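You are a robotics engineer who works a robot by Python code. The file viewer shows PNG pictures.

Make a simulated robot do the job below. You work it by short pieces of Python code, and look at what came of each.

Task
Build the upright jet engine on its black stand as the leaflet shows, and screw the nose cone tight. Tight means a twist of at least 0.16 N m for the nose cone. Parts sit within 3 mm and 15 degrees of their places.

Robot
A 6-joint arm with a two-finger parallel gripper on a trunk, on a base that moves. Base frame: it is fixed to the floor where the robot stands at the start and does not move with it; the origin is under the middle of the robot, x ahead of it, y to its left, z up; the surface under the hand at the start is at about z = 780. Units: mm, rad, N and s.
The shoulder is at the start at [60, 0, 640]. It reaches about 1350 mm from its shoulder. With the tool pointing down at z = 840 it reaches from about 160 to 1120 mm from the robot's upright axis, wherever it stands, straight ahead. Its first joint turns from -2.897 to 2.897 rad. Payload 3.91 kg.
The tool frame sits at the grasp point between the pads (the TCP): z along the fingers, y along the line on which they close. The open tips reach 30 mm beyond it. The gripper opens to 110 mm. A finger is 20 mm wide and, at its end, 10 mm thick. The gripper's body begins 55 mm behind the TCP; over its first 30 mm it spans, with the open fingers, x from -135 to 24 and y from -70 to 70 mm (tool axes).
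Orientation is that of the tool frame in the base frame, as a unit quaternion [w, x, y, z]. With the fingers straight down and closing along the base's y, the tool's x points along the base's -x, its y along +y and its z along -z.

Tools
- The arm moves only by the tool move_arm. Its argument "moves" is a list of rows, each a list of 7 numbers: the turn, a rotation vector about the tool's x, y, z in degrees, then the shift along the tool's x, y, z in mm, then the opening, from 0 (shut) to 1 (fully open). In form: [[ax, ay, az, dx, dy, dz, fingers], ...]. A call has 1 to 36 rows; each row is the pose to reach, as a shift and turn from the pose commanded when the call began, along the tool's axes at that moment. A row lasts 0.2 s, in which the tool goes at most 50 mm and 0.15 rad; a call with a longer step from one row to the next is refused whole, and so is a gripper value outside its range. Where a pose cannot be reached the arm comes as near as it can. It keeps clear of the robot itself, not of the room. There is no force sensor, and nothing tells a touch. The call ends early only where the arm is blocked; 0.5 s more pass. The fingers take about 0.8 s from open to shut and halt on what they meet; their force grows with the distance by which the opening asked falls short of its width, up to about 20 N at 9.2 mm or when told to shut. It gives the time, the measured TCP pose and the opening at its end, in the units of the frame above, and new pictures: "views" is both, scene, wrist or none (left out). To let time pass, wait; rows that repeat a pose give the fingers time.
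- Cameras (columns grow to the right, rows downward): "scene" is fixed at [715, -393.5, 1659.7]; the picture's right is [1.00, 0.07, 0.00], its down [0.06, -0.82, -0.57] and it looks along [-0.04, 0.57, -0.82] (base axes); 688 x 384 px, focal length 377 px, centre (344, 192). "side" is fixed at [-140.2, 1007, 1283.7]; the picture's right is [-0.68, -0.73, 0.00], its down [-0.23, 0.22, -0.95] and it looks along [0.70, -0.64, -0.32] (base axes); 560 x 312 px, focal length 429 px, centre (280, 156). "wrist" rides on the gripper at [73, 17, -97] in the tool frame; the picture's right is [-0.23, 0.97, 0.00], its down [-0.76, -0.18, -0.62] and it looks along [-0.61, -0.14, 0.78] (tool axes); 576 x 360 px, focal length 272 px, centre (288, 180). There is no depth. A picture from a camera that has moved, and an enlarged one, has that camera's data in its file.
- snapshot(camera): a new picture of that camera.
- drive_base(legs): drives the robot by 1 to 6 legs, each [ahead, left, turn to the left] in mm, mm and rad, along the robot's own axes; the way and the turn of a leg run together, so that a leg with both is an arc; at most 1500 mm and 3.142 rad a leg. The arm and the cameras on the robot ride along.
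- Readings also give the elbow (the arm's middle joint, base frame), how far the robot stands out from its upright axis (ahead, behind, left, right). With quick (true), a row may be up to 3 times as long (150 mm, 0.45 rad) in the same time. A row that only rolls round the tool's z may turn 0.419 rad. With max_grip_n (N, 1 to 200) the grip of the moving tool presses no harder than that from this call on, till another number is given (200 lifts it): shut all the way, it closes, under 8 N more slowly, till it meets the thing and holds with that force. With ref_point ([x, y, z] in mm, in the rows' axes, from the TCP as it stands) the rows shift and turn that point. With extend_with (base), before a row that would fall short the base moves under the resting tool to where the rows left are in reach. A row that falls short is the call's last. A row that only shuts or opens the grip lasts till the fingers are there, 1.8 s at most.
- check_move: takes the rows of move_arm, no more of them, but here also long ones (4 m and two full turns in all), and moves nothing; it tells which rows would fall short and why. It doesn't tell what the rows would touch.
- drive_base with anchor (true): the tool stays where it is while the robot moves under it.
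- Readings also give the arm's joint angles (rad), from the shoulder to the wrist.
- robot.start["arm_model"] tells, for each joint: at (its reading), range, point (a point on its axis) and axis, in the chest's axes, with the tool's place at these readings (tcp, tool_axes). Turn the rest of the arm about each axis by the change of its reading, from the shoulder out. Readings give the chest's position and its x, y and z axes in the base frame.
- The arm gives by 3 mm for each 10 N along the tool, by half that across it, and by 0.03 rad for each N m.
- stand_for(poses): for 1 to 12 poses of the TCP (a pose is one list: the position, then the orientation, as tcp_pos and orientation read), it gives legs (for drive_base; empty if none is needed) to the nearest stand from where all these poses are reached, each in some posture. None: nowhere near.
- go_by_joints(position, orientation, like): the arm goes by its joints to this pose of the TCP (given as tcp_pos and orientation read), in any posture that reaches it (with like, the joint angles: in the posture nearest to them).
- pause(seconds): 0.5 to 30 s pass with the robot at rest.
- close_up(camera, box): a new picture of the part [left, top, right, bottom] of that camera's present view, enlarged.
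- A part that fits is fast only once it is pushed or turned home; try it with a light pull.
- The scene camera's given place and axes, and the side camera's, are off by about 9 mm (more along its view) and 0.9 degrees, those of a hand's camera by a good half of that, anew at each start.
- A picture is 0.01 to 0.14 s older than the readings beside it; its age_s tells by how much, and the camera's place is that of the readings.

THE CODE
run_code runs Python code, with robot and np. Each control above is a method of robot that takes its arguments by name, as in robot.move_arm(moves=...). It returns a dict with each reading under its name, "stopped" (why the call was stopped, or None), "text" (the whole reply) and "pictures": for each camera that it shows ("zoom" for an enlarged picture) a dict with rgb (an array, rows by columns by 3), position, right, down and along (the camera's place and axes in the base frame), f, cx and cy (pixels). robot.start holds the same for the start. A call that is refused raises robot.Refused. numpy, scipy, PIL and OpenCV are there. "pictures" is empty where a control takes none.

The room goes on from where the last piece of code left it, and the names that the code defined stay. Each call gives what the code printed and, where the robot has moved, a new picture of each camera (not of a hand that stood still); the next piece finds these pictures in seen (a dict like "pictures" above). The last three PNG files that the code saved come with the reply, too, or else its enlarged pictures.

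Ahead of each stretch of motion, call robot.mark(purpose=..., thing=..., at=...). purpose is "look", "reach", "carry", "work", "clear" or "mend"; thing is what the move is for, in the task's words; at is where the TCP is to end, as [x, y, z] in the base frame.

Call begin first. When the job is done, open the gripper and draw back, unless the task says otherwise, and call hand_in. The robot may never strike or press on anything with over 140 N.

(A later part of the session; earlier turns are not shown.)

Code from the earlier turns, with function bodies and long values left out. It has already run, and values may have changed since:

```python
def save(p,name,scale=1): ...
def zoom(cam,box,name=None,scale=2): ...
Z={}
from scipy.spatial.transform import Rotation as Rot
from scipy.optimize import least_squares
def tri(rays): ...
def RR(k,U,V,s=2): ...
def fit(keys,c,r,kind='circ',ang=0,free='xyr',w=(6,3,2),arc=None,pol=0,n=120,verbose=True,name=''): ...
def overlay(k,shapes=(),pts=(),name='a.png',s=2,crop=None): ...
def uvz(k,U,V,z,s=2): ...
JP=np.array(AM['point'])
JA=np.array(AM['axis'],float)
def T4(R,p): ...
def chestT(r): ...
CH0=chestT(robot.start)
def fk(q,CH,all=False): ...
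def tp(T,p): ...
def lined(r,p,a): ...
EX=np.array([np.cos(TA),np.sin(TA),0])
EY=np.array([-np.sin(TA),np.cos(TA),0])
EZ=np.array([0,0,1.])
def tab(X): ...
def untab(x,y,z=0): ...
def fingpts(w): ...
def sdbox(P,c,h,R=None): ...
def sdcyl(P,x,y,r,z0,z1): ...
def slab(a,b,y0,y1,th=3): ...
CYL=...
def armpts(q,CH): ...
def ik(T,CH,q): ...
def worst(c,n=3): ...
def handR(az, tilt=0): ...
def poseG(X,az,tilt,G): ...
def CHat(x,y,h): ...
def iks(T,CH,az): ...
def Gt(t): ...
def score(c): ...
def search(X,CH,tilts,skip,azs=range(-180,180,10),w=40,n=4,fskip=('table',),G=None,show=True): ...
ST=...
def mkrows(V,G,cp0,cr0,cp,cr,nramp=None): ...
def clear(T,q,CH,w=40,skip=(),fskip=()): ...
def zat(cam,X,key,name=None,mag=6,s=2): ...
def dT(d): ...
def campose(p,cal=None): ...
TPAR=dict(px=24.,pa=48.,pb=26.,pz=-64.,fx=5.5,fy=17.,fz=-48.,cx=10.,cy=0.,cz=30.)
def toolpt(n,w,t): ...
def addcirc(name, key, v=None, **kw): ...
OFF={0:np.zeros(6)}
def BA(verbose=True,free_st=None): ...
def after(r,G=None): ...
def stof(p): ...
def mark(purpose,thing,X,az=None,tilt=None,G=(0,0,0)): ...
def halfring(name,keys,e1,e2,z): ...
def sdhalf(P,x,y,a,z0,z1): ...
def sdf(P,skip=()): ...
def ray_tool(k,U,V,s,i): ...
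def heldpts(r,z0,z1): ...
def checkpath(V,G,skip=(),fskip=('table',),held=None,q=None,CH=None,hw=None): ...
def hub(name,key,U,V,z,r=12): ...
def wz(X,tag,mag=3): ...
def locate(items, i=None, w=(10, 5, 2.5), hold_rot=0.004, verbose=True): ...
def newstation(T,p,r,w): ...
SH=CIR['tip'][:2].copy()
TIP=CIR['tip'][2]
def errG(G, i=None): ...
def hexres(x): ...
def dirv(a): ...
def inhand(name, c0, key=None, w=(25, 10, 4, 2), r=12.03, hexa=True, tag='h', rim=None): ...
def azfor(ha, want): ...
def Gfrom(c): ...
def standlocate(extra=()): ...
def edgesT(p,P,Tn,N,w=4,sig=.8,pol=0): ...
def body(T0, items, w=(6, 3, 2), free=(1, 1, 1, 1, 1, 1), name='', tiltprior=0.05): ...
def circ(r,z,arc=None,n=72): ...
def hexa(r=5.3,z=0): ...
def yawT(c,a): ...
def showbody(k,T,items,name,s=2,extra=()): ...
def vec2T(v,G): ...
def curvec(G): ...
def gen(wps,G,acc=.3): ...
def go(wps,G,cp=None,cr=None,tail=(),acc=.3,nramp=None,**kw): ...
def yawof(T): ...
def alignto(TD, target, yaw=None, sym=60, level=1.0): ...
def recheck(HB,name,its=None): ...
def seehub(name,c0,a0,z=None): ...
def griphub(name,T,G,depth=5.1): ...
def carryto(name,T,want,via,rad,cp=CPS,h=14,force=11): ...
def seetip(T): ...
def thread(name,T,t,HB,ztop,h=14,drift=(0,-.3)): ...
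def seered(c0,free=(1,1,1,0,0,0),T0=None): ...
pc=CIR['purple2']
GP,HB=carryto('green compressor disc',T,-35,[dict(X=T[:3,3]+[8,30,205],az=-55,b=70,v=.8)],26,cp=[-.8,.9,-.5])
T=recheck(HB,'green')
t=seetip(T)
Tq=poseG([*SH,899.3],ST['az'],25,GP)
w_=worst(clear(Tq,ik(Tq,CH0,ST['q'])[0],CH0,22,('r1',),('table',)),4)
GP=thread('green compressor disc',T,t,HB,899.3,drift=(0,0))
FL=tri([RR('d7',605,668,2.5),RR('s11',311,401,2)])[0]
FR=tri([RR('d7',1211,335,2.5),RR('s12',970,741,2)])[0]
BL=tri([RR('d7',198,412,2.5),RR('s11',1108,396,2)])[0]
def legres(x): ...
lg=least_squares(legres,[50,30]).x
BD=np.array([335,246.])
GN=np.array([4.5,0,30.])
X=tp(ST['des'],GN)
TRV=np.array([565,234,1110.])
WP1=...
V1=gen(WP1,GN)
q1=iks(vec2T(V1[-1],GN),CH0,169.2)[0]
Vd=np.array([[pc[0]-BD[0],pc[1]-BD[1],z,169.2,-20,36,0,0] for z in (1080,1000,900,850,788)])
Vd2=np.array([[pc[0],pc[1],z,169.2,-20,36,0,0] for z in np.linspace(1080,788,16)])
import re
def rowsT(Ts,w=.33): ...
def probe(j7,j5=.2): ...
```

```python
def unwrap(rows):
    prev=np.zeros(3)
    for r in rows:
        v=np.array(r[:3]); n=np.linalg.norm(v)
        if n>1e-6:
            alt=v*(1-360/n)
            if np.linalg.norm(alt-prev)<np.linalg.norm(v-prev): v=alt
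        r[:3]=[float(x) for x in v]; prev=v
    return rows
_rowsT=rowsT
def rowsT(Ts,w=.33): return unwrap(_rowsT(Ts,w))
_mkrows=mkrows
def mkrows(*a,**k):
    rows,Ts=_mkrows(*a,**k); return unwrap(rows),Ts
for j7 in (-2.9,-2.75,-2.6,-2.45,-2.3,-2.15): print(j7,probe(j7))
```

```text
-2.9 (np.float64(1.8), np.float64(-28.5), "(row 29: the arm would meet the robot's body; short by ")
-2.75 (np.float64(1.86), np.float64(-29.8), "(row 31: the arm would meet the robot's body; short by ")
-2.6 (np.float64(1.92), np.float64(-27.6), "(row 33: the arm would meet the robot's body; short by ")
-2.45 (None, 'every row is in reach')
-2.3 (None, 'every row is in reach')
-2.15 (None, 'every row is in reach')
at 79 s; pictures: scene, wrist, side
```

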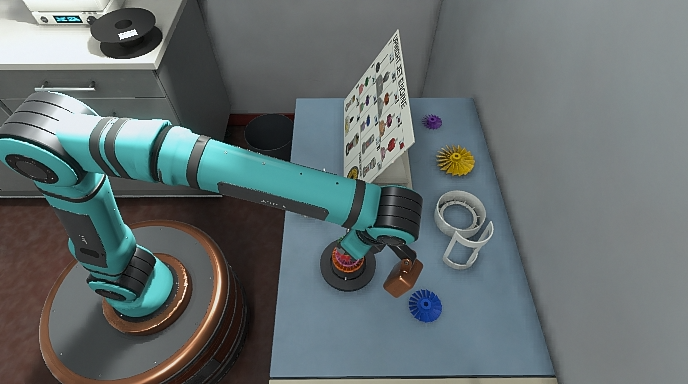

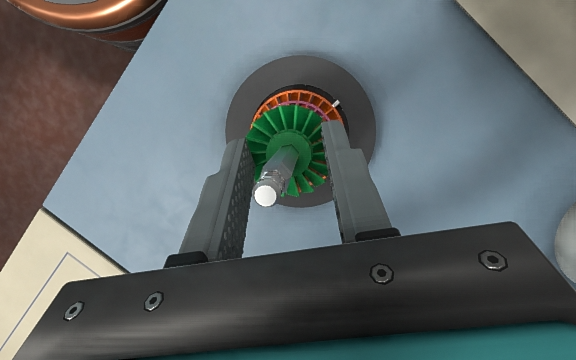

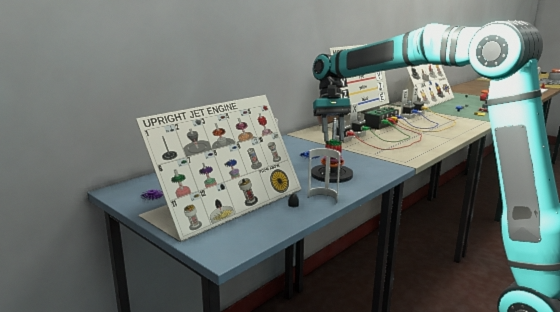

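```python
_clear=clear
def clear(*a,**k):
    c=_clear(*a,**k); c['self']+=28; return c
LB=slab((160,782),(312,1045),407,830); LS=slab((347,782),(296,1030),407,830)
CHn=CHat(*BD,0); P3=np.r_[pc[:2],0]
def simgen(start,wps,G):
    sv=dict(ST); ST.update(des=poseG(start['X'],start['az'],start['tilt'],G),az=start['az'],tilt=start['tilt'],w=start['w'],rx=0,ry=0); V=gen(wps,G); ST.update(sv); return V
for az0,t0_,dx in [(125,-12,-10),(115,-10,-10),(135,-14,-5),(120,-16,0)]:
    top=dict(X=P3+EX*dx-EY*10+[0,0,1090],az=az0,tilt=t0_,w=36)
    WPd=[dict(X=P3+[0,0,930],az=150,tilt=-20,b=50),dict(X=P3+[0,0,840],az=169.2,tilt=-21,b=25),dict(X=P3+[0,0,788.2],v=.4)]
    V=simgen(top,WPd,GN); q=iks(vec2T(V[0],GN),CHn,az0)[0]; print(az0,t0_,q); checkpath(V,GN,skip=('purple',),q=q,CH=CHn)
```

```text
125 -12 [-0.37  0.02  0.    1.5   0.21  1.69 -1.83]
11 rows; least clearance [('hand-leaflet', 11, 10), ('arm-leaflet', 18, 10), ('arm-table', 19, 10), ('hand-wall', 21, 8), ('arm-wall', 28, 8), ('self', 30, 6)] end q [-0.38  0.19  0.    1.85  0.2   1.42 -2.63]
115 -10 [-0.38  0.    0.    1.5   0.18  1.65 -1.65]
12 rows; least clearance [('hand-leaflet', 11, 11), ('arm-leaflet', 18, 11), ('arm-table', 19, 11), ('hand-wall', 21, 9), ('arm-wall', 28, 9), ('self', 30, 7)] end q [-0.38  0.19  0.    1.85  0.2   1.42 -2.63]
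135 -14 [-0.36  0.04  0.    1.47  0.23  1.73 -1.99]
11 rows; least clearance [('hand-leaflet', 11, 10), ('arm-leaflet', 18, 10), ('arm-table', 19, 10), ('hand-wall', 21, 8), ('arm-wall', 28, 8), ('self', 31, 6)] end q [-0.38  0.19  0.    1.85  0.2   1.42 -2.63]
120 -16 [-0.34  0.03  0.    1.49  0.28  1.68 -1.77]
11 rows; least clearance [('hand-leaflet', 11, 10), ('arm-leaflet', 18, 10), ('arm-table', 19, 10), ('hand-wall', 21, 8), ('arm-wall', 28, 8), ('self', 30, 6)] end q [-0.38  0.19  0.    1.85  0.2   1.42 -2.63]
at 79 s; pictures: none, as the robot has not moved
```

```python
save(Z['lf33'],'a.png',2); zat('scene',untab(280,430,850),'strut','b.png',mag=4)
```

```text
at 79 s; pictures: a.png, b.png
```

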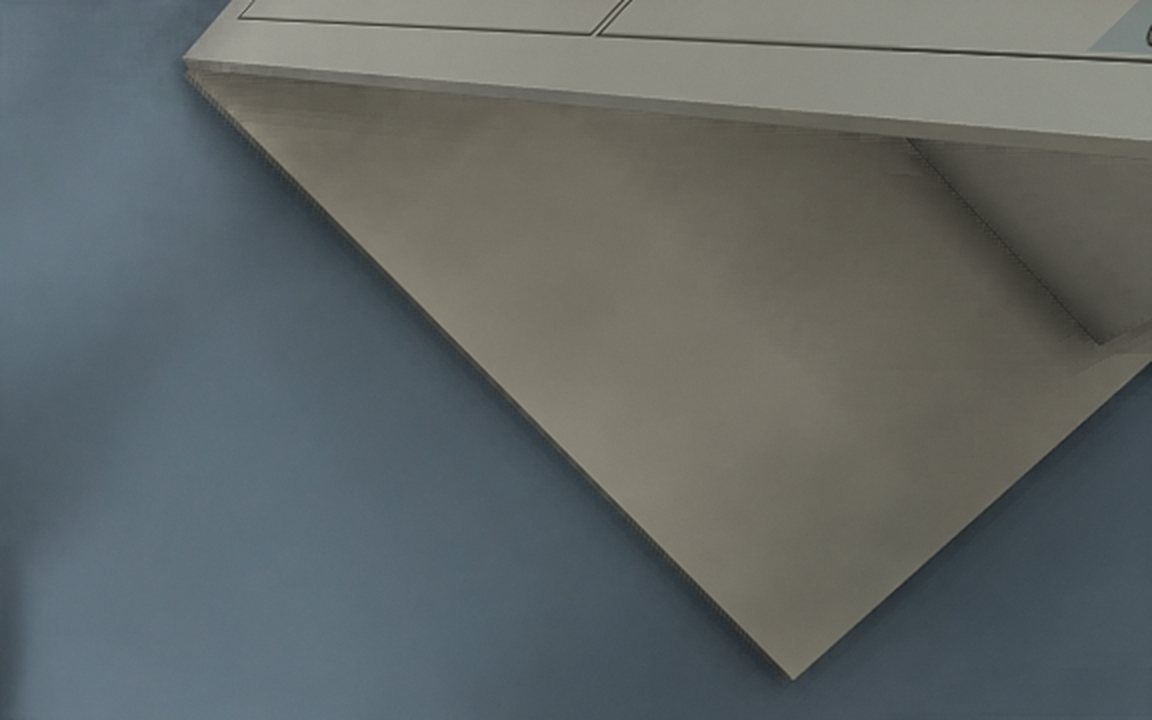

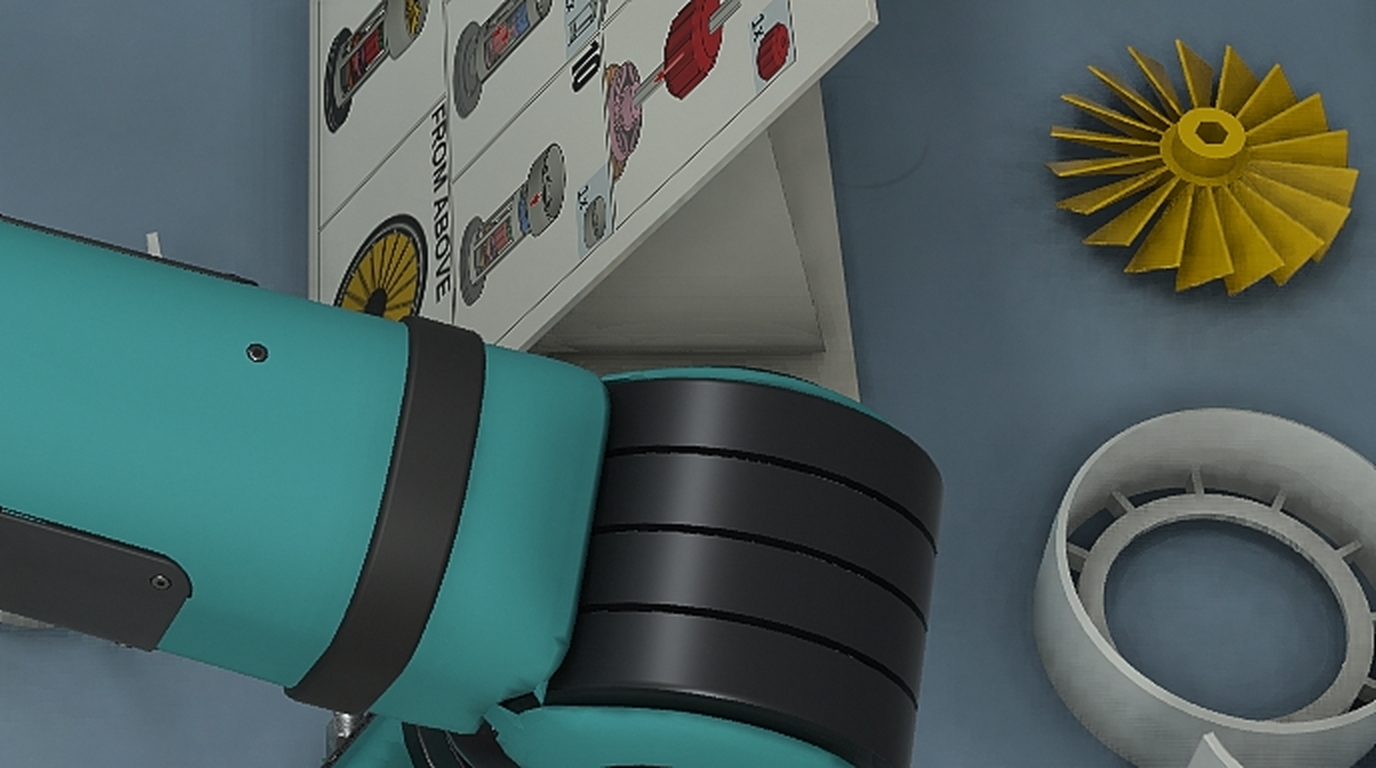

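```python
b=tab(uvz('strut',825,351,782)); o,d=RR('strut',769,130); e=tab(o+d*(b[1]-tab(o)[1])/(d@EY)); print(b,e, tab(uvz('lf33',1100,345,782)),tab(uvz('lf33',793,679,782)))
sl=(e[0]-b[0])/(e[2]-b[2]); LS=slab((b[0],782),(b[0]+sl*200,982),407,830)
top=dict(X=P3+EX*-10-EY*10+[0,0,1090],az=125,tilt=-12,w=36)
WPd=[dict(X=P3+[0,0,930],az=150,tilt=-20,b=50),dict(X=P3+[0,0,840],az=169.2,tilt=-21,b=25),dict(X=P3+[0,0,788.2],v=.4)]
V=simgen(top,WPd,GN); checkpath(V,GN,skip=('purple',),q=iks(vec2T(V[0],GN),CHn,125)[0],CH=CHn)
TRV=top['X']-[*BD,0]; X=tp(ST['des'],GN)
WP1=[dict(X=X+dirv(-33)*5+[0,0,95],b=40,v=.7),dict(X=[655,100,1055],az=30,tilt=8,b=80),dict(X=TRV,az=125,tilt=-12,w=36)]
V1=gen(WP1,GN); checkpath(V1,GN); q1=iks(vec2T(V1[-1],GN),CH0,125)[0]
for f in (.3,.5,.6,.7,.8,1):
    CH=CHat(*(BD*f),0); print(f,worst(clear(T4(np.eye(3),[*(BD*f),0])@vec2T(V1[-1],GN),q1,CH,36),3))
Vs=V.copy(); Vs[:,:2]-=BD
print(robot.check_move(moves=mkrows(np.vstack([V1[::2],V1[-1:],Vs]),GN,ST['cp'],ST['cr'],ST['cp'],ST['cr'])[0])['text'])
```

```text
[340.64 492.27 782.  ] [305.82 492.27 902.55] [339.97 491.76 782.  ] [349.19 408.88 782.  ]
11 rows; least clearance [('arm-leaflet', 18, 10), ('arm-table', 19, 10), ('hand-leaflet', 20, 4), ('hand-wall', 21, 8), ('arm-wall', 28, 8), ('self', 30, 6)] end q [-0.38  0.19  0.    1.85  0.2   1.42 -2.63]
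27 rows; least clearance [('fing-gr2', 9, 0), ('fing-gr1', 12, 0), ('fing-shaft', 13, 2), ('fing-r1', 19, 0), ('hand-shaft', 24, 0), ('self', 36, 7)] end q [-0.37  0.02  0.    1.48  0.2   1.7  -1.79]
0.3 [('self', 47), ('fing-leaflet', 106), ('hand-leaflet', 135)]
0.5 [('self', 47), ('fing-leaflet', 50), ('hand-leaflet', 123)]
0.6 [('fing-leaflet', 42), ('self', 47), ('hand-leaflet', 123)]
0.7 [('fing-leaflet', 43), ('self', 47), ('hand-leaflet', 123)]
0.8 [('self', 47), ('fing-leaflet', 51), ('arm-table', 110)]
1 [('arm-table', 40), ('self', 47), ('arm-wall', 91)]
every row is in reach
at 79 s; pictures: scene, wrist, side
```

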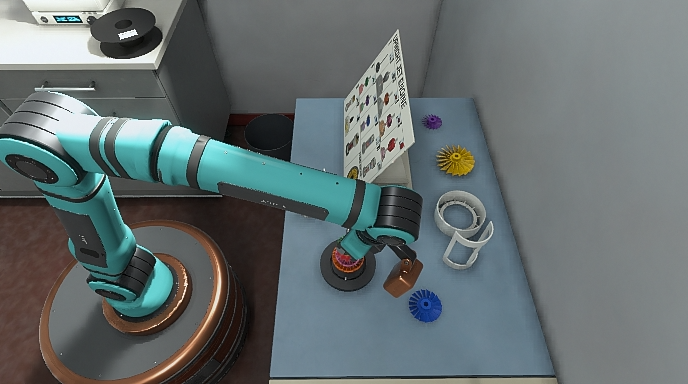

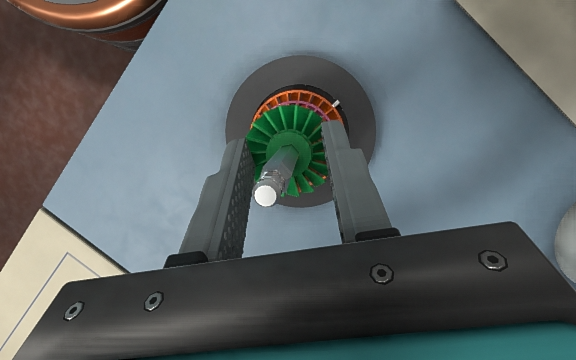

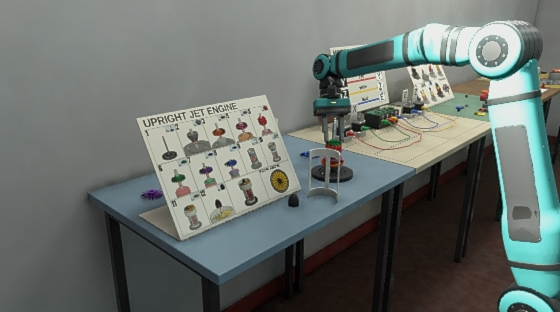

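```python
mark('reach','purple compressor disc',P3+[0,0,788.2],az=169.2,tilt=-21,G=GN)
r=go(WP1,GN)
zat('side',[*SH,890],'tmpd','a.png',s=2.5); zat('scene',[*SH,890],'tmps'); v=fit(['tmps','tmpd'],[*SH,899.3],12.03,free='z',name='green hub top',w=(3,2))
before=ST['r']; Tb=ST['T'].copy(); Db=ST['des'].copy()
r=robot.drive_base(legs=[[float(BD[0]),float(BD[1]),0.]]); print(r['text'])
```

```text
station 37 t 85.0 stopped None tcp [592.2, 250.7, 1120.2] grip 36.6 q [-0.37  0.01  0.    1.48  0.2   1.69 -1.79]
   cam - des [-1.71  0.02  0.1 ] [ 0.06 -0.3   0.19]   rd - des [-1.45 -0.   -0.08] [-0.05 -0.33  0.25]
green hub top circ {'x': 699.88, 'y': -0.44, 'z': 899.23, 'r': 12.03, 'a': 0.0} inl 200 / 220 med 0.25
t: 87.6
tcp_pos: [925.9, 495.2, 1121.6]
orientation: [-0.049, 0.883, -0.457, -0.09]
grip_width: 36.6
joint angles: [-0.37, 0.005, 0.0, 1.482, 0.204, 1.695, -1.792]
elbow: [443.1, 261.7, 1233.5]
robot x, y, heading: [338.2, 243.5, -0.002]
stands out: [669.0, 305.0, 380.0, 305.0]
chest position: [397.2, 245.6, 639.2]
chest axes: [[1.0, -0.0001, -0.0025], [0.0001, 1.0, -0.0005], [0.0025, 0.0005, 1.0]]
at 88 s; pictures: scene, wrist, side, a.png
```

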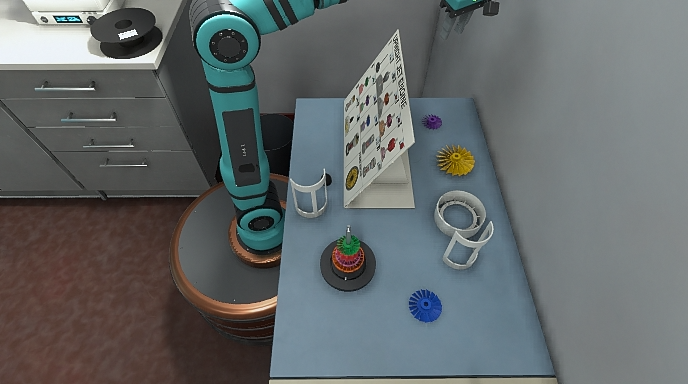

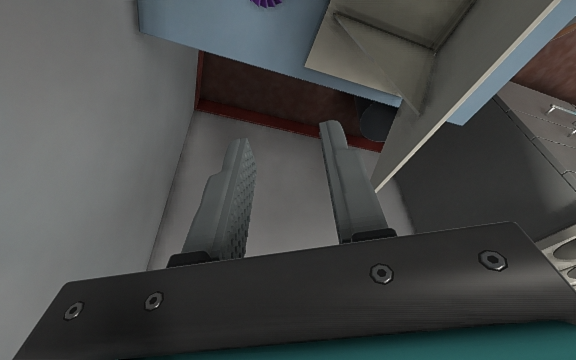

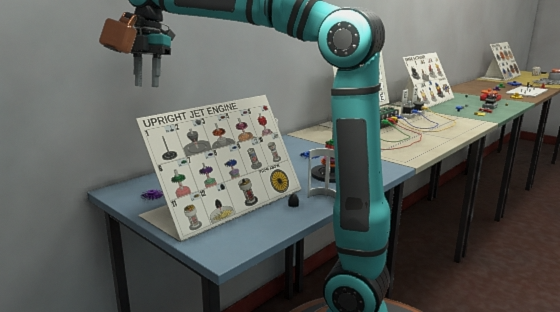

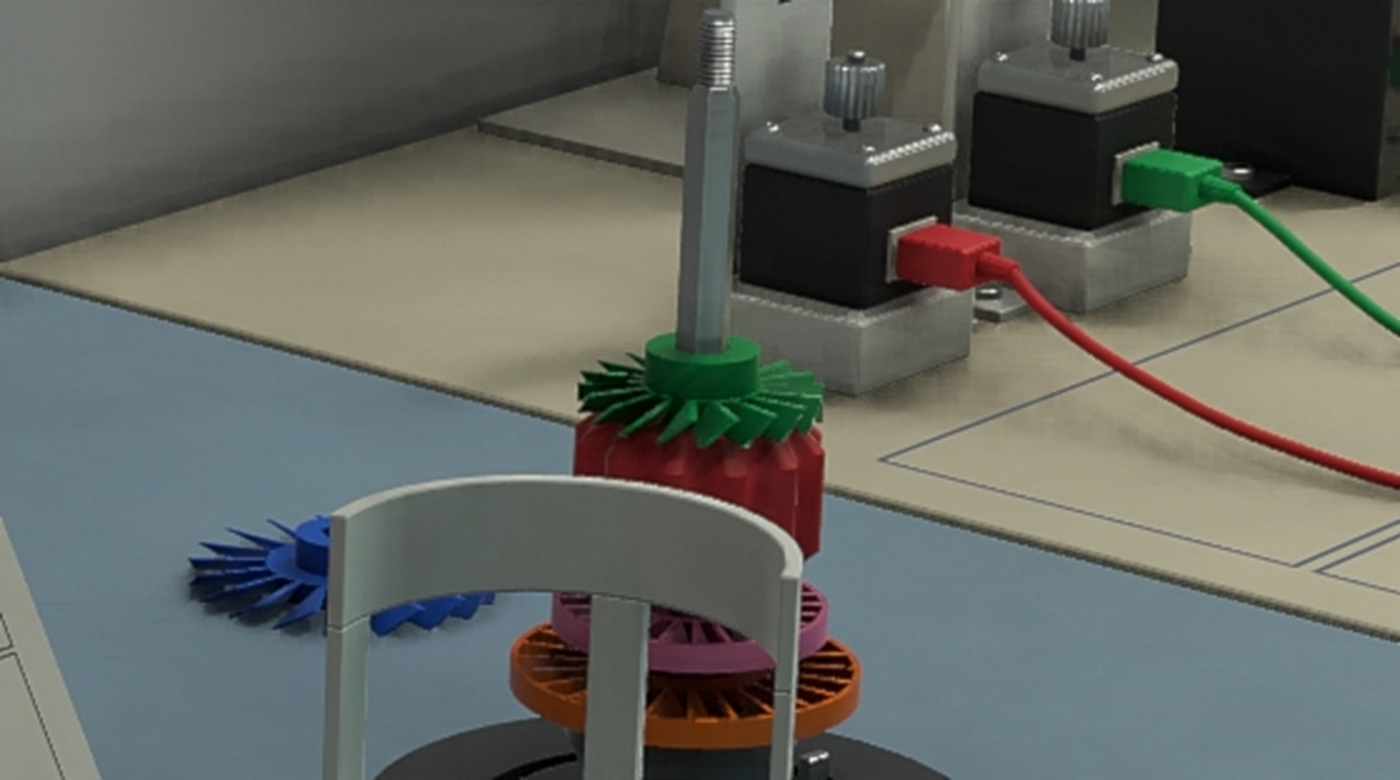

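```python
print('chest before',before['chest position'],before['chest axes'],before['orientation'])
SHF=T4(np.eye(3),[334.2,244.7,.3]); ST['T']=SHF@Tb; ST['des']=SHF@Db; ST['CH']=chestT(r); ST['epoch']=1; OFF[1]=np.zeros(6)
after(r)
k=wz(pc[:3],'pur',3); overlay(k,[dict(zip('xyzr',pc)),dict(x=pc[0],y=pc[1],z=783,r=31.5)],name='a.png')
zat('side',ST['des'][:3,3]+[0,0,20],'tmpd',mag=5); overlay('tmpd',[tp(ST['des'],fingpts(36))],pts=[tp(ST['des'],toolpt((n,a,0),36,TPAR)) for n in('pa','pb') for a in (1,-1)],name='b.png',s=2.5)
WPd=[dict(X=P3+[0,0,930],az=150,tilt=-20,b=50,v=.8),dict(X=P3+[0,0,845],az=169.2,tilt=-21,b=25,v=.7),dict(X=P3+[0,0,812],v=.4)]
V=gen(WPd,GN); checkpath(V,GN)
```

```text
chest before [61.3, 0.9, 638.8] [[1.0, 0.0, -0.0029], [0.0, 1.0, -0.0008], [0.0029, 0.0008, 1.0]] [-0.049, 0.883, -0.457, -0.09]
station 38 t 87.6 stopped None tcp [925.9, 495.2, 1121.6] grip 36.6 q [-0.37  0.01  0.    1.48  0.2   1.7  -1.79]
   cam - des [ 0.15 -0.98  1.78] [ 0.04 -0.44  0.15]   rd - des [-1.95 -0.2   1.02] [-0.05 -0.33  0.25]
11 rows; least clearance [('hand-leaflet', 16, 5), ('fing-purple', 17, 10), ('hand-wall', 21, 9), ('arm-table', 21, 10), ('arm-wall', 28, 9), ('self', 30, 6)] end q [-0.38  0.18  0.    1.82  0.2   1.46 -2.62]
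at 88 s; pictures: a.png, b.png
```

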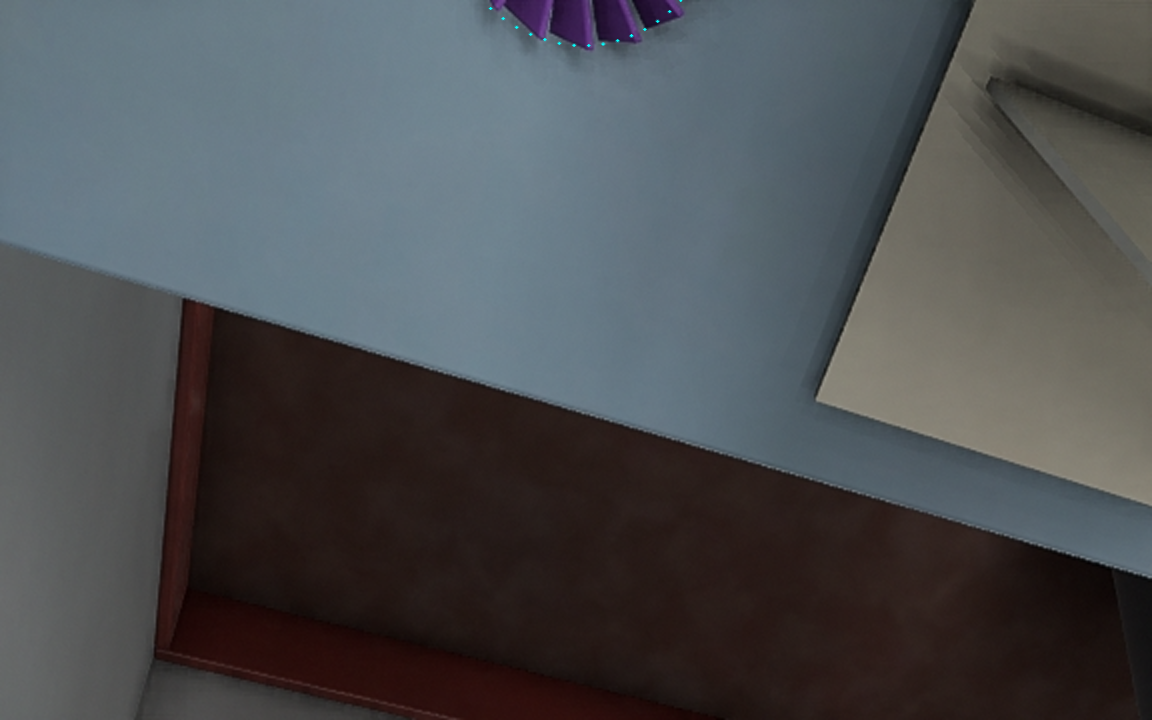

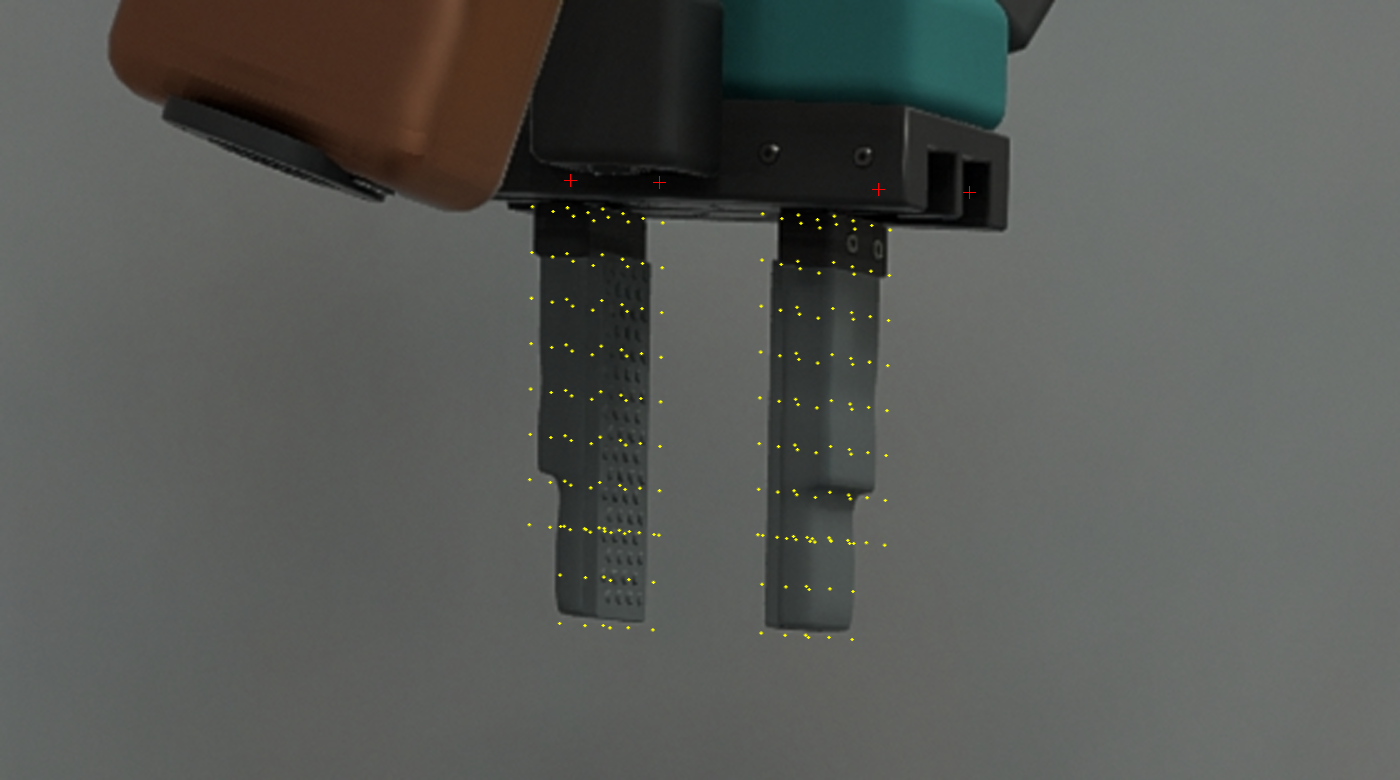

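```python
print('wall foot',tab(uvz(k,189,590,0)),tab(uvz(k,213,310,0)))
WPd[0].update(X=P3+EX*4+[0,0,920],az=143)
V=gen(WPd,GN); m=checkpath(V,GN); assert m>14
r=go(WPd,GN,cp=[0,.6,-1.2],nramp=6)
def seehubN(name,c0,a0,T0=None,mag=5):
    T0=yawT(c0,a0) if T0 is None else T0; k=wz(T0[:3,3],'h',mag); a=ST['az']+180-yawof(T0)
    IT=[(k,hexa(),1),(k,circ(12.03,0,(a-50,a+50)),1),(k,circ(12.03,0,(a+150,a+210)),1)]
    T=body(T0,IT,w=(25,12,6,3,2),free=(1,1,1,0,0,1),name=name); showbody(k,T,IT,'a.png'); print('seen - assumed',T[:3,3]-T0[:3,3]); return T
T=seehubN('purple',pc[:3],49.2)
zat('side',[830,500,1000],'tmpd','b.png',mag=2.2,s=2.5); zat('scene',[930,480,950],'tmps','c.png',mag=2.5)
```

```text
wall foot [ 582.08 1503.7     0.  ] [ 583.86 1260.65    0.  ]
12 rows; least clearance [('fing-purple', 17, 11), ('hand-wall', 21, 10), ('hand-leaflet', 21, 5), ('arm-table', 21, 11), ('arm-wall', 28, 10), ('self', 31, 8)] end q [-0.38  0.18  0.    1.82  0.2   1.46 -2.62]
station 39 t 90.5 stopped None tcp [945.1, 508.0, 842.8] grip 36.6 q [-0.38  0.17  0.    1.82  0.19  1.46 -2.62]
   cam - des [ 3.18 -0.36  0.39] [-0.08 -0.37  0.02]   rd - des [1.88 0.28 1.18] [-0.04 -0.41  0.07]
purple at [933.62 508.4  793.72] axis (deg) [0. 0.] yaw 49.88 [('h_39', 72, 72), ('h_39', 72, 72), ('h_39', 70, 71)]
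seen - assumed [-3.18 -0.55  0.46]
at 90 s; pictures: scene, wrist, side, a.png, b.png, c.png
```

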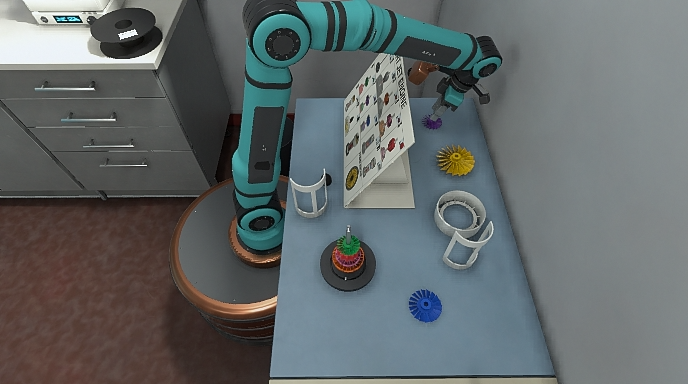

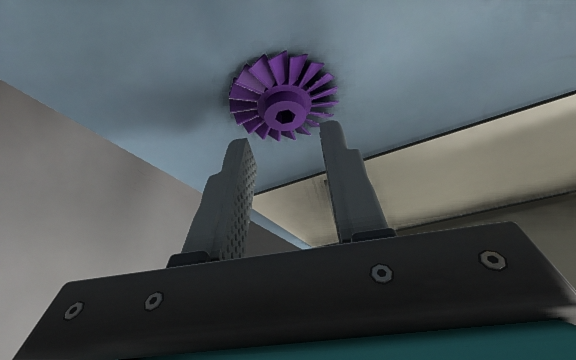

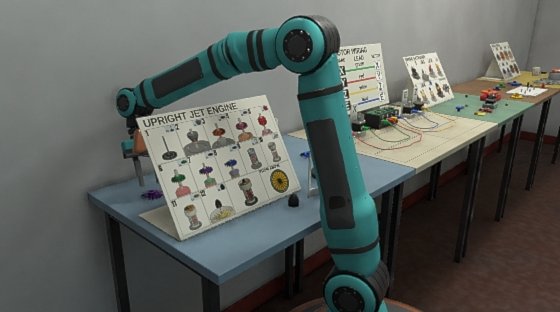

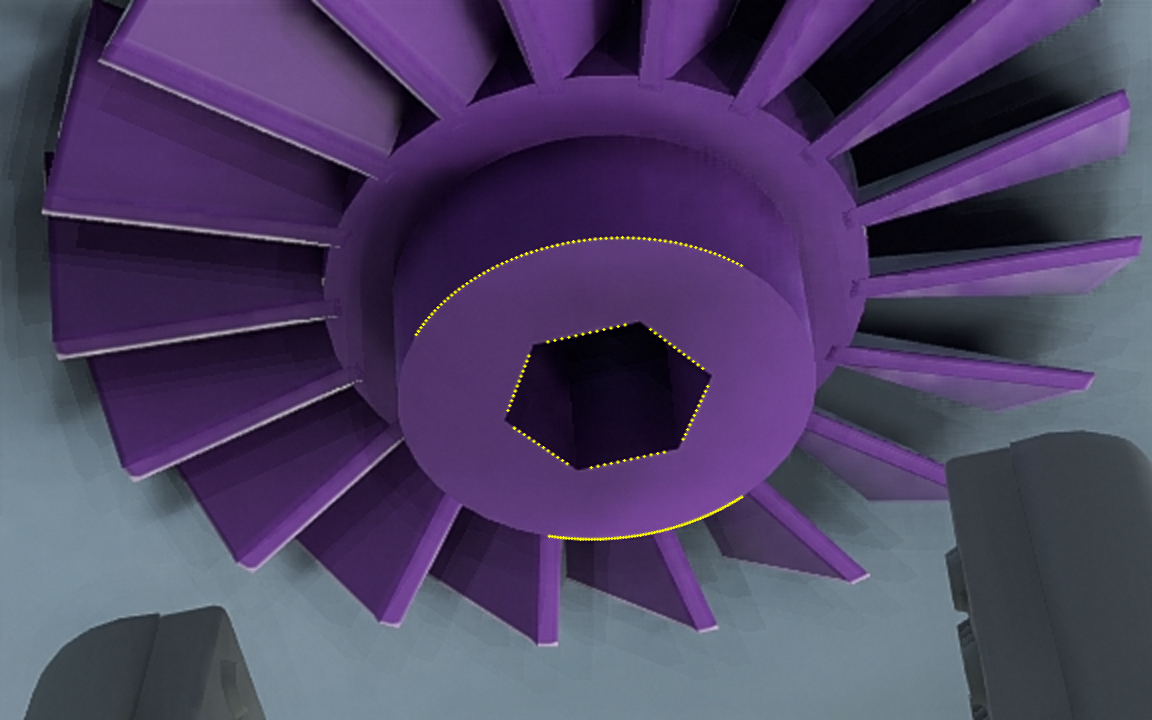

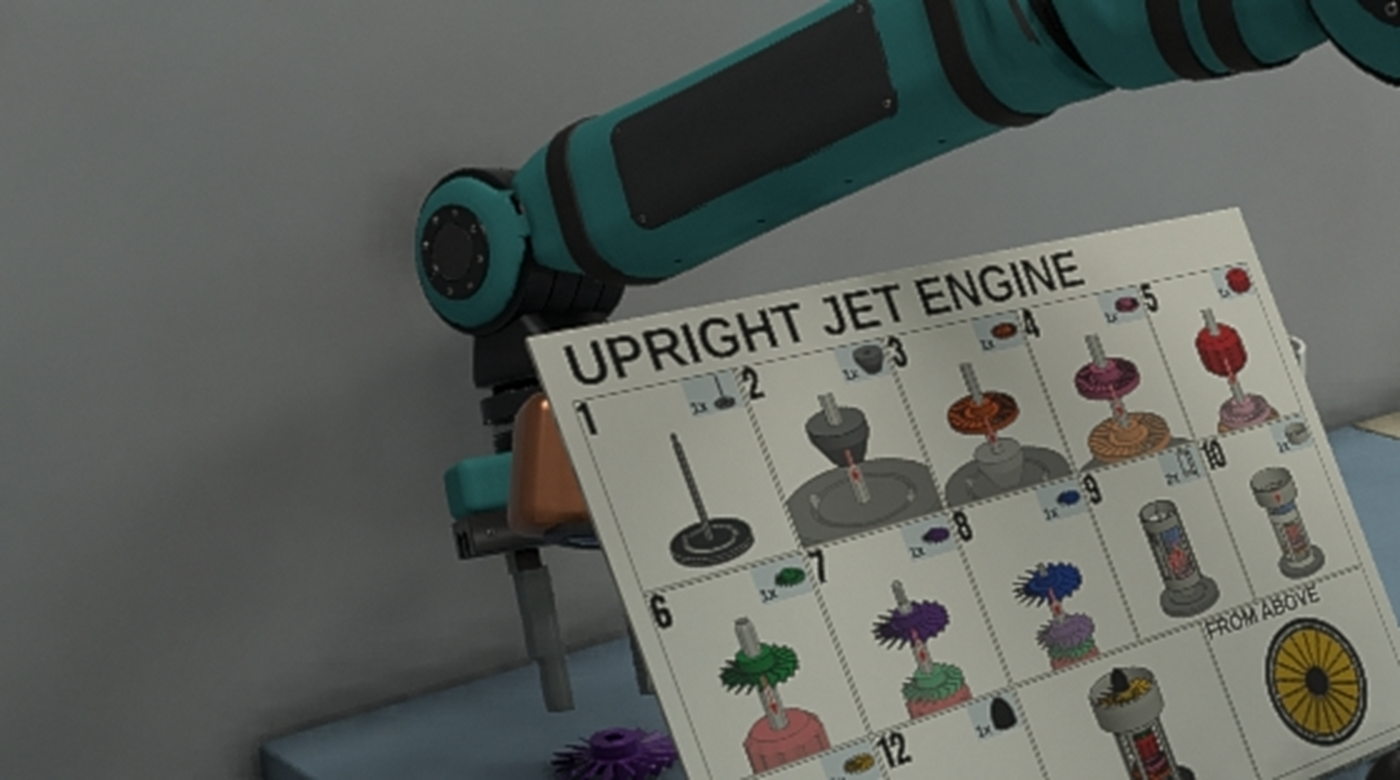

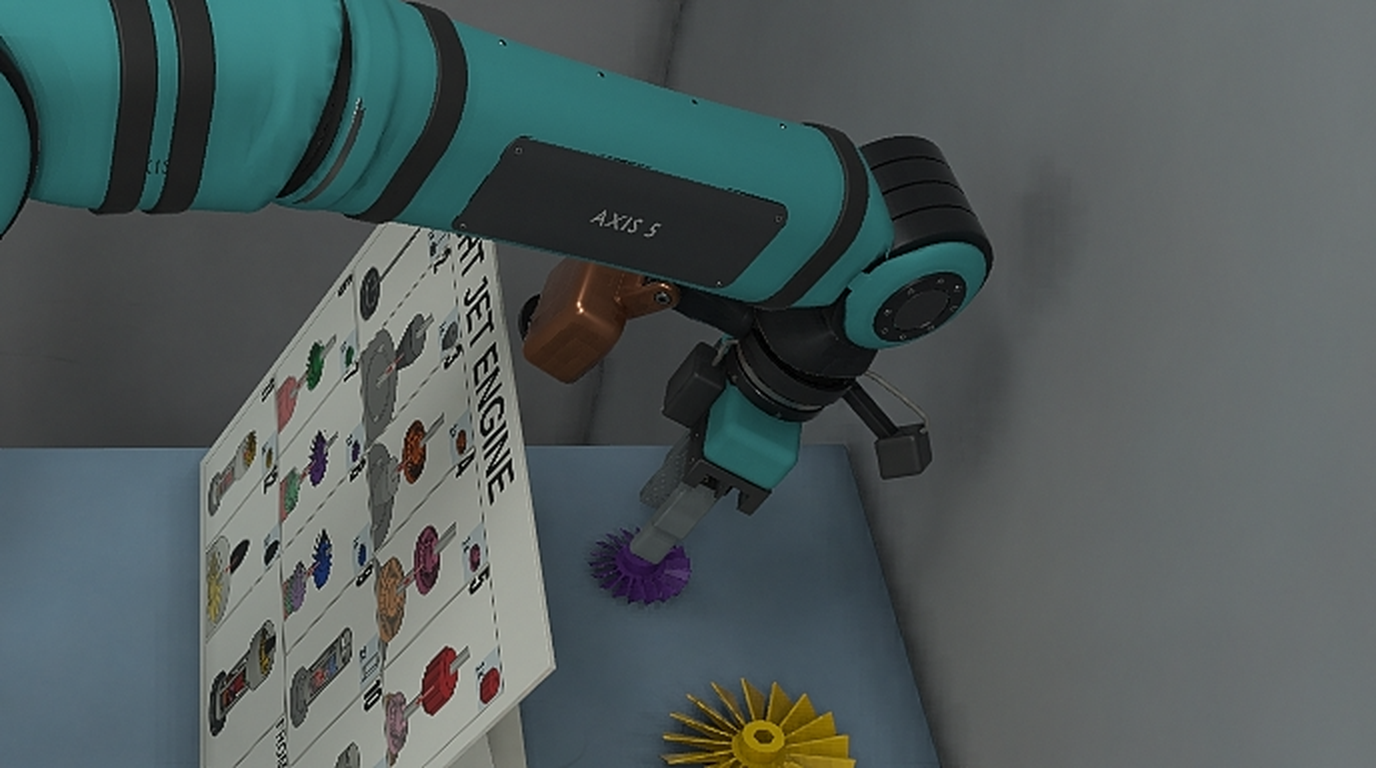

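```python
Tt=ST['des'].copy(); Tt[:3,3]-=T[:3,3]-pc[:3]; q,ok=ik(Tt,ST['CH'],ST['q']); _,L=fk(q,ST['CH'],True); W=tp(L[4],JP[5]); fa=L[3][:3,:3]@JA[4]
print([lined(RR('tmpd',u,v,2.5),W,-fa) for u,v in [(680,275),(800,222),(900,177),(1000,130)]],[lined(RR('tmps',u,v,2),W,-fa) for u,v in [(450,230),(600,268),(700,290),(500,38),(700,95)]])
Tg=poseG(pc[:3]-[0,0,5],169.2,-21,GN); print(worst(clear(Tg,ik(Tg,ST['CH'],ST['q'])[0],ST['CH'],32,('purple',),('table',)),4))
```

```text
[(89, np.float64(42.1)), (172, np.float64(42.6)), (238, np.float64(42.6)), (300, np.float64(41.9))] [(274, np.float64(40.2)), (183, np.float64(41.7)), (117, np.float64(41.4)), (276, np.float64(42.1)), (156, np.float64(43.2))]
[('arm-leaflet', 18), ('arm-table', 19), ('hand-wall', 21), ('hand-leaflet', 27)]
at 90 s; pictures: none, as the robot has not moved
```

```python
r=go([dict(X=T[:3,3]+[0,0,5],az=169.7,v=.3,b=3),dict(X=T[:3,3]-[0,0,5.1],w=31,v=.15)],GN)
T2=seehubN('purple',T[:3,3],yawof(T)); d=T2[:3,3]-[0,0,5.1]-tp(ST['des'],GN); print('left',d)
zat('scene',[936,509,800],'tmps','b.png')
```

```text
station 40 t 91.6 stopped None tcp [943.9, 506.9, 818.3] grip 31.3 q [-0.39  0.18  0.    1.85  0.19  1.42 -2.63]
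   cam - des [ 1.64 -0.4   0.37] [-0.1  -0.31  0.22]   rd - des [ 3.84 -0.33  0.06] [-0.17 -0.28  0.06]
purple at [933.64 507.65 793.99] axis (deg) [0. 0.] yaw 49.91 [('h_40', 72, 72), ('h_40', 72, 72), ('h_40', 72, 72)]
seen - assumed [ 0.03 -0.75  0.27]
left [ 0.03 -0.75  0.27]
at 92 s; pictures: scene, wrist, side, a.png, b.png
```

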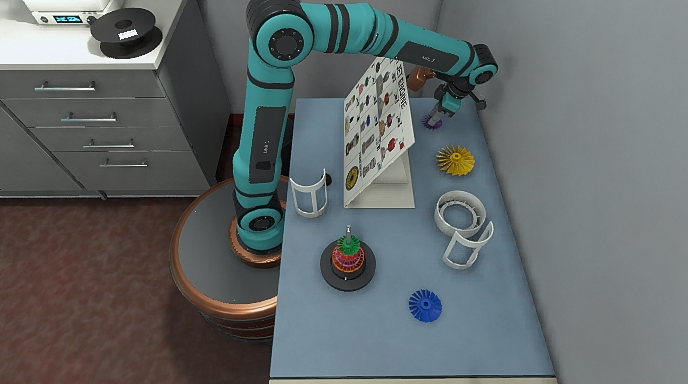

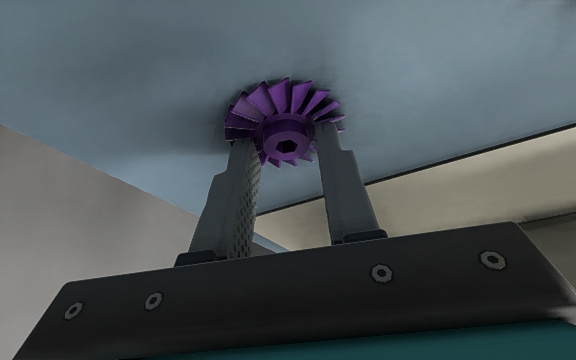

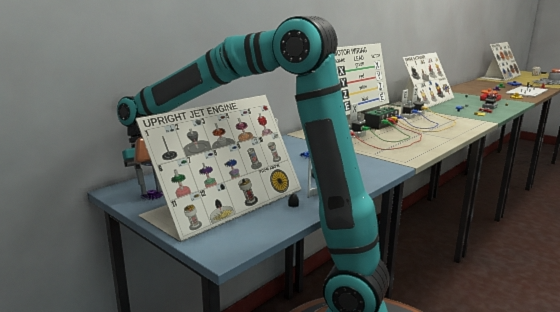

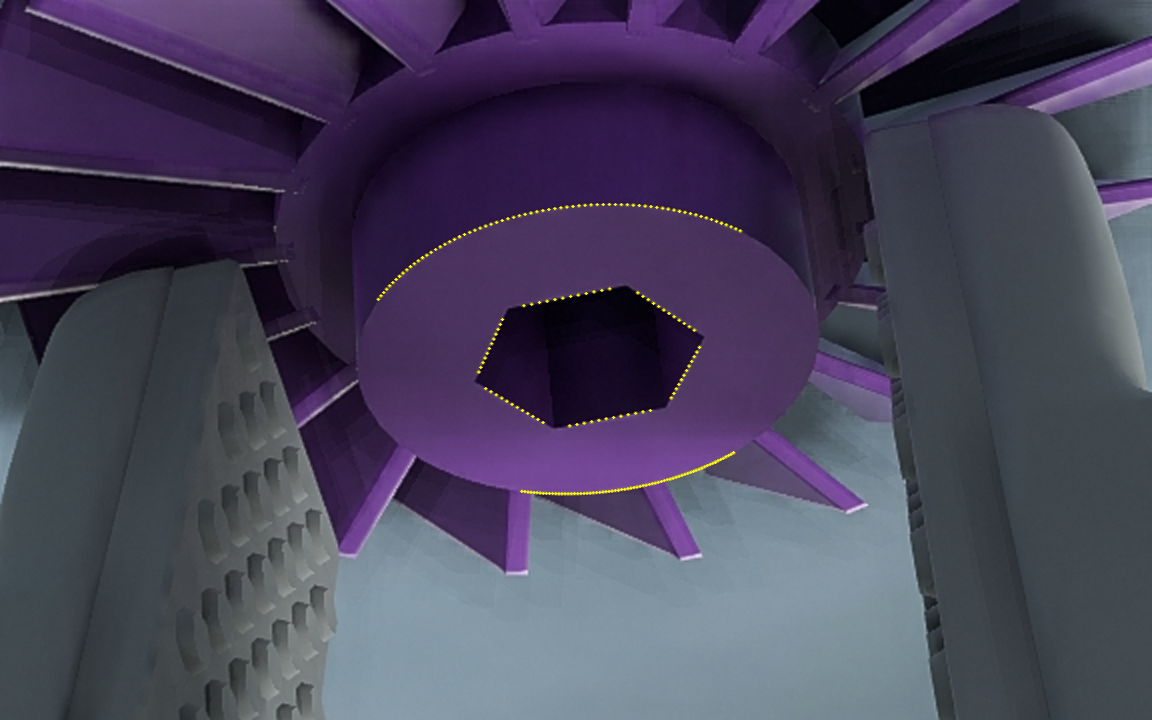

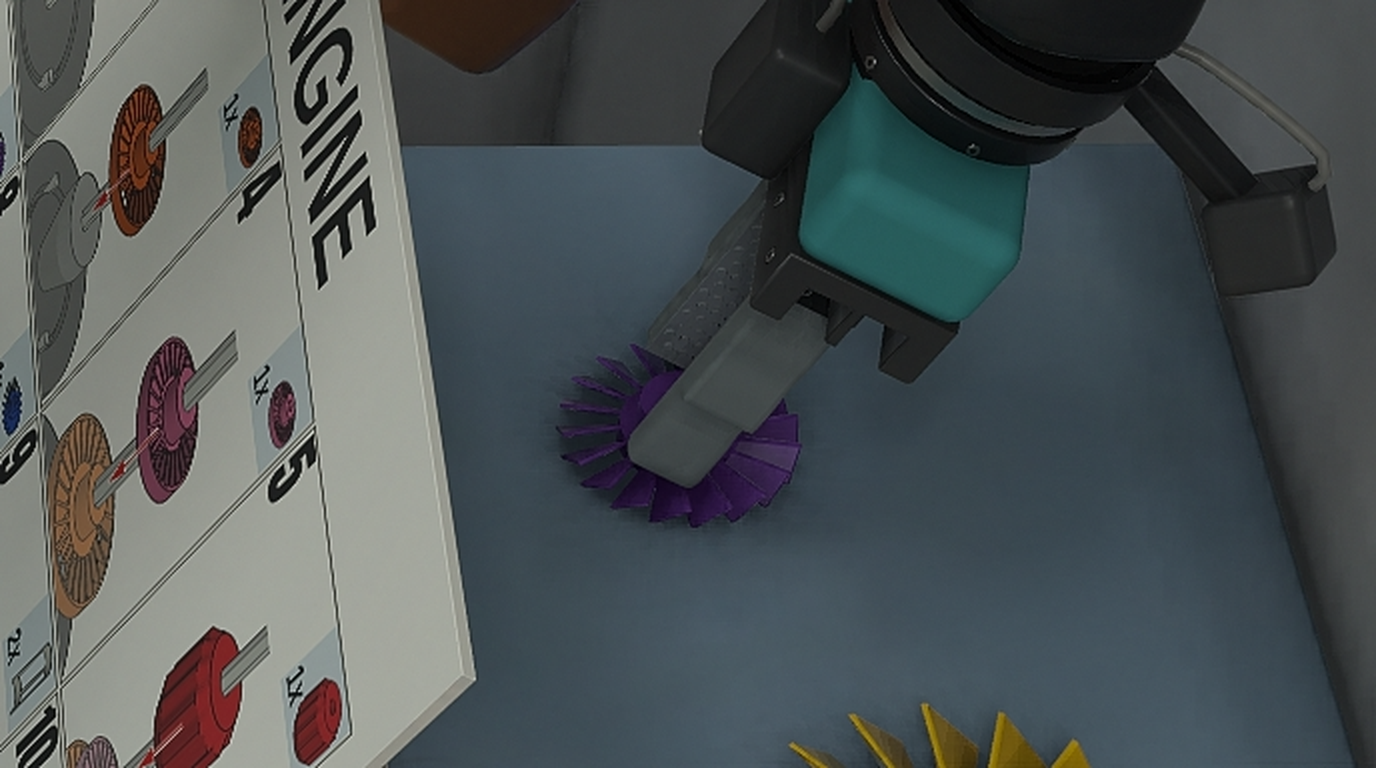

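```python
r=go([],GN,tail=[0],max_grip_n=7.5); T=seehubN('purple',T2[:3,3],yawof(T2)); assert 19<ST['gw']<24.5
CYL.pop('purple'); GP=Gfrom(T[:3,3]); HB=np.linalg.inv(ST['des'])@T; az=azfor(yawof(T),27); X=T[:3,3]; print(az)
WP=[dict(X=X+[0,0,50],b=25,v=.6),dict(X=X+EX*4+[0,0,135],az=143,b=45,v=.8),dict(X=X-EX*8-EY*30+[0,0,310],az=115,tilt=-12,b=60),dict(X=[790,190,1105],az=70,tilt=-14,b=70),dict(X=[*SH,TIP+14+34],az=az,tilt=-21,b=16,v=.8),dict(X=[*SH,TIP+14+6],v=.25)]
V=gen(WP,GP); m=checkpath(V,GP,held=heldpts(32,-14,-8),hw=22); checkpath(V[:-3],GP,held=heldpts(32,-14,-8),hw=22)
print(robot.check_move(moves=mkrows(V[:36],GP,ST['cp'],ST['cr'],ST['cp'],ST['cr'])[0])['text'])
Tq=poseG([*SH,913.3],az,-21,GP); print(worst(clear(Tq,iks(Tq,ST['CH'],az)[0],ST['CH'],22,(),('table',)),5))
```

```text
station 41 t 93.9 stopped None tcp [944.0, 506.7, 817.8] grip 20.4 q [-0.39  0.18  0.    1.85  0.19  1.42 -2.64]
   cam - des [ 1.96  1.02 -0.2 ] [-0.11 -0.18  0.1 ]   rd - des [ 3.94 -0.53 -0.44] [-0.17 -0.28  0.06]
purple at [933.29 508.41 794.23] axis (deg) [0. 0.] yaw 49.79 [('h_41', 72, 72), ('h_41', 70, 72), ('h_41', 70, 72)]
seen - assumed [-0.35  0.76  0.24]
26.606574737154517
26 rows; least clearance [('held-shaft', 6, 25), ('fing-shaft', 14, 25), ('hand-leaflet', 21, 4), ('arm-table', 21, 0), ('hand-wall', 24, 0), ('arm-leaflet', 24, 0)] end q [ 0.88 -0.39  0.    2.04  0.36  1.41 -1.39]
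23 rows; least clearance [('hand-leaflet', 21, 4), ('arm-table', 21, 0), ('hand-wall', 24, 0), ('arm-leaflet', 24, 0), ('arm-wall', 31, 1), ('self', 31, 2)] end q [ 0.83 -0.39  0.    1.98  0.35  1.48 -1.38]
every row is in reach
[('fing-shaft', 5), ('fing-gr2', 6), ('fing-gr1', 14), ('fing-r1', 20), ('hand-shaft', 23)]
at 94 s; pictures: scene, wrist, side, a.png
```

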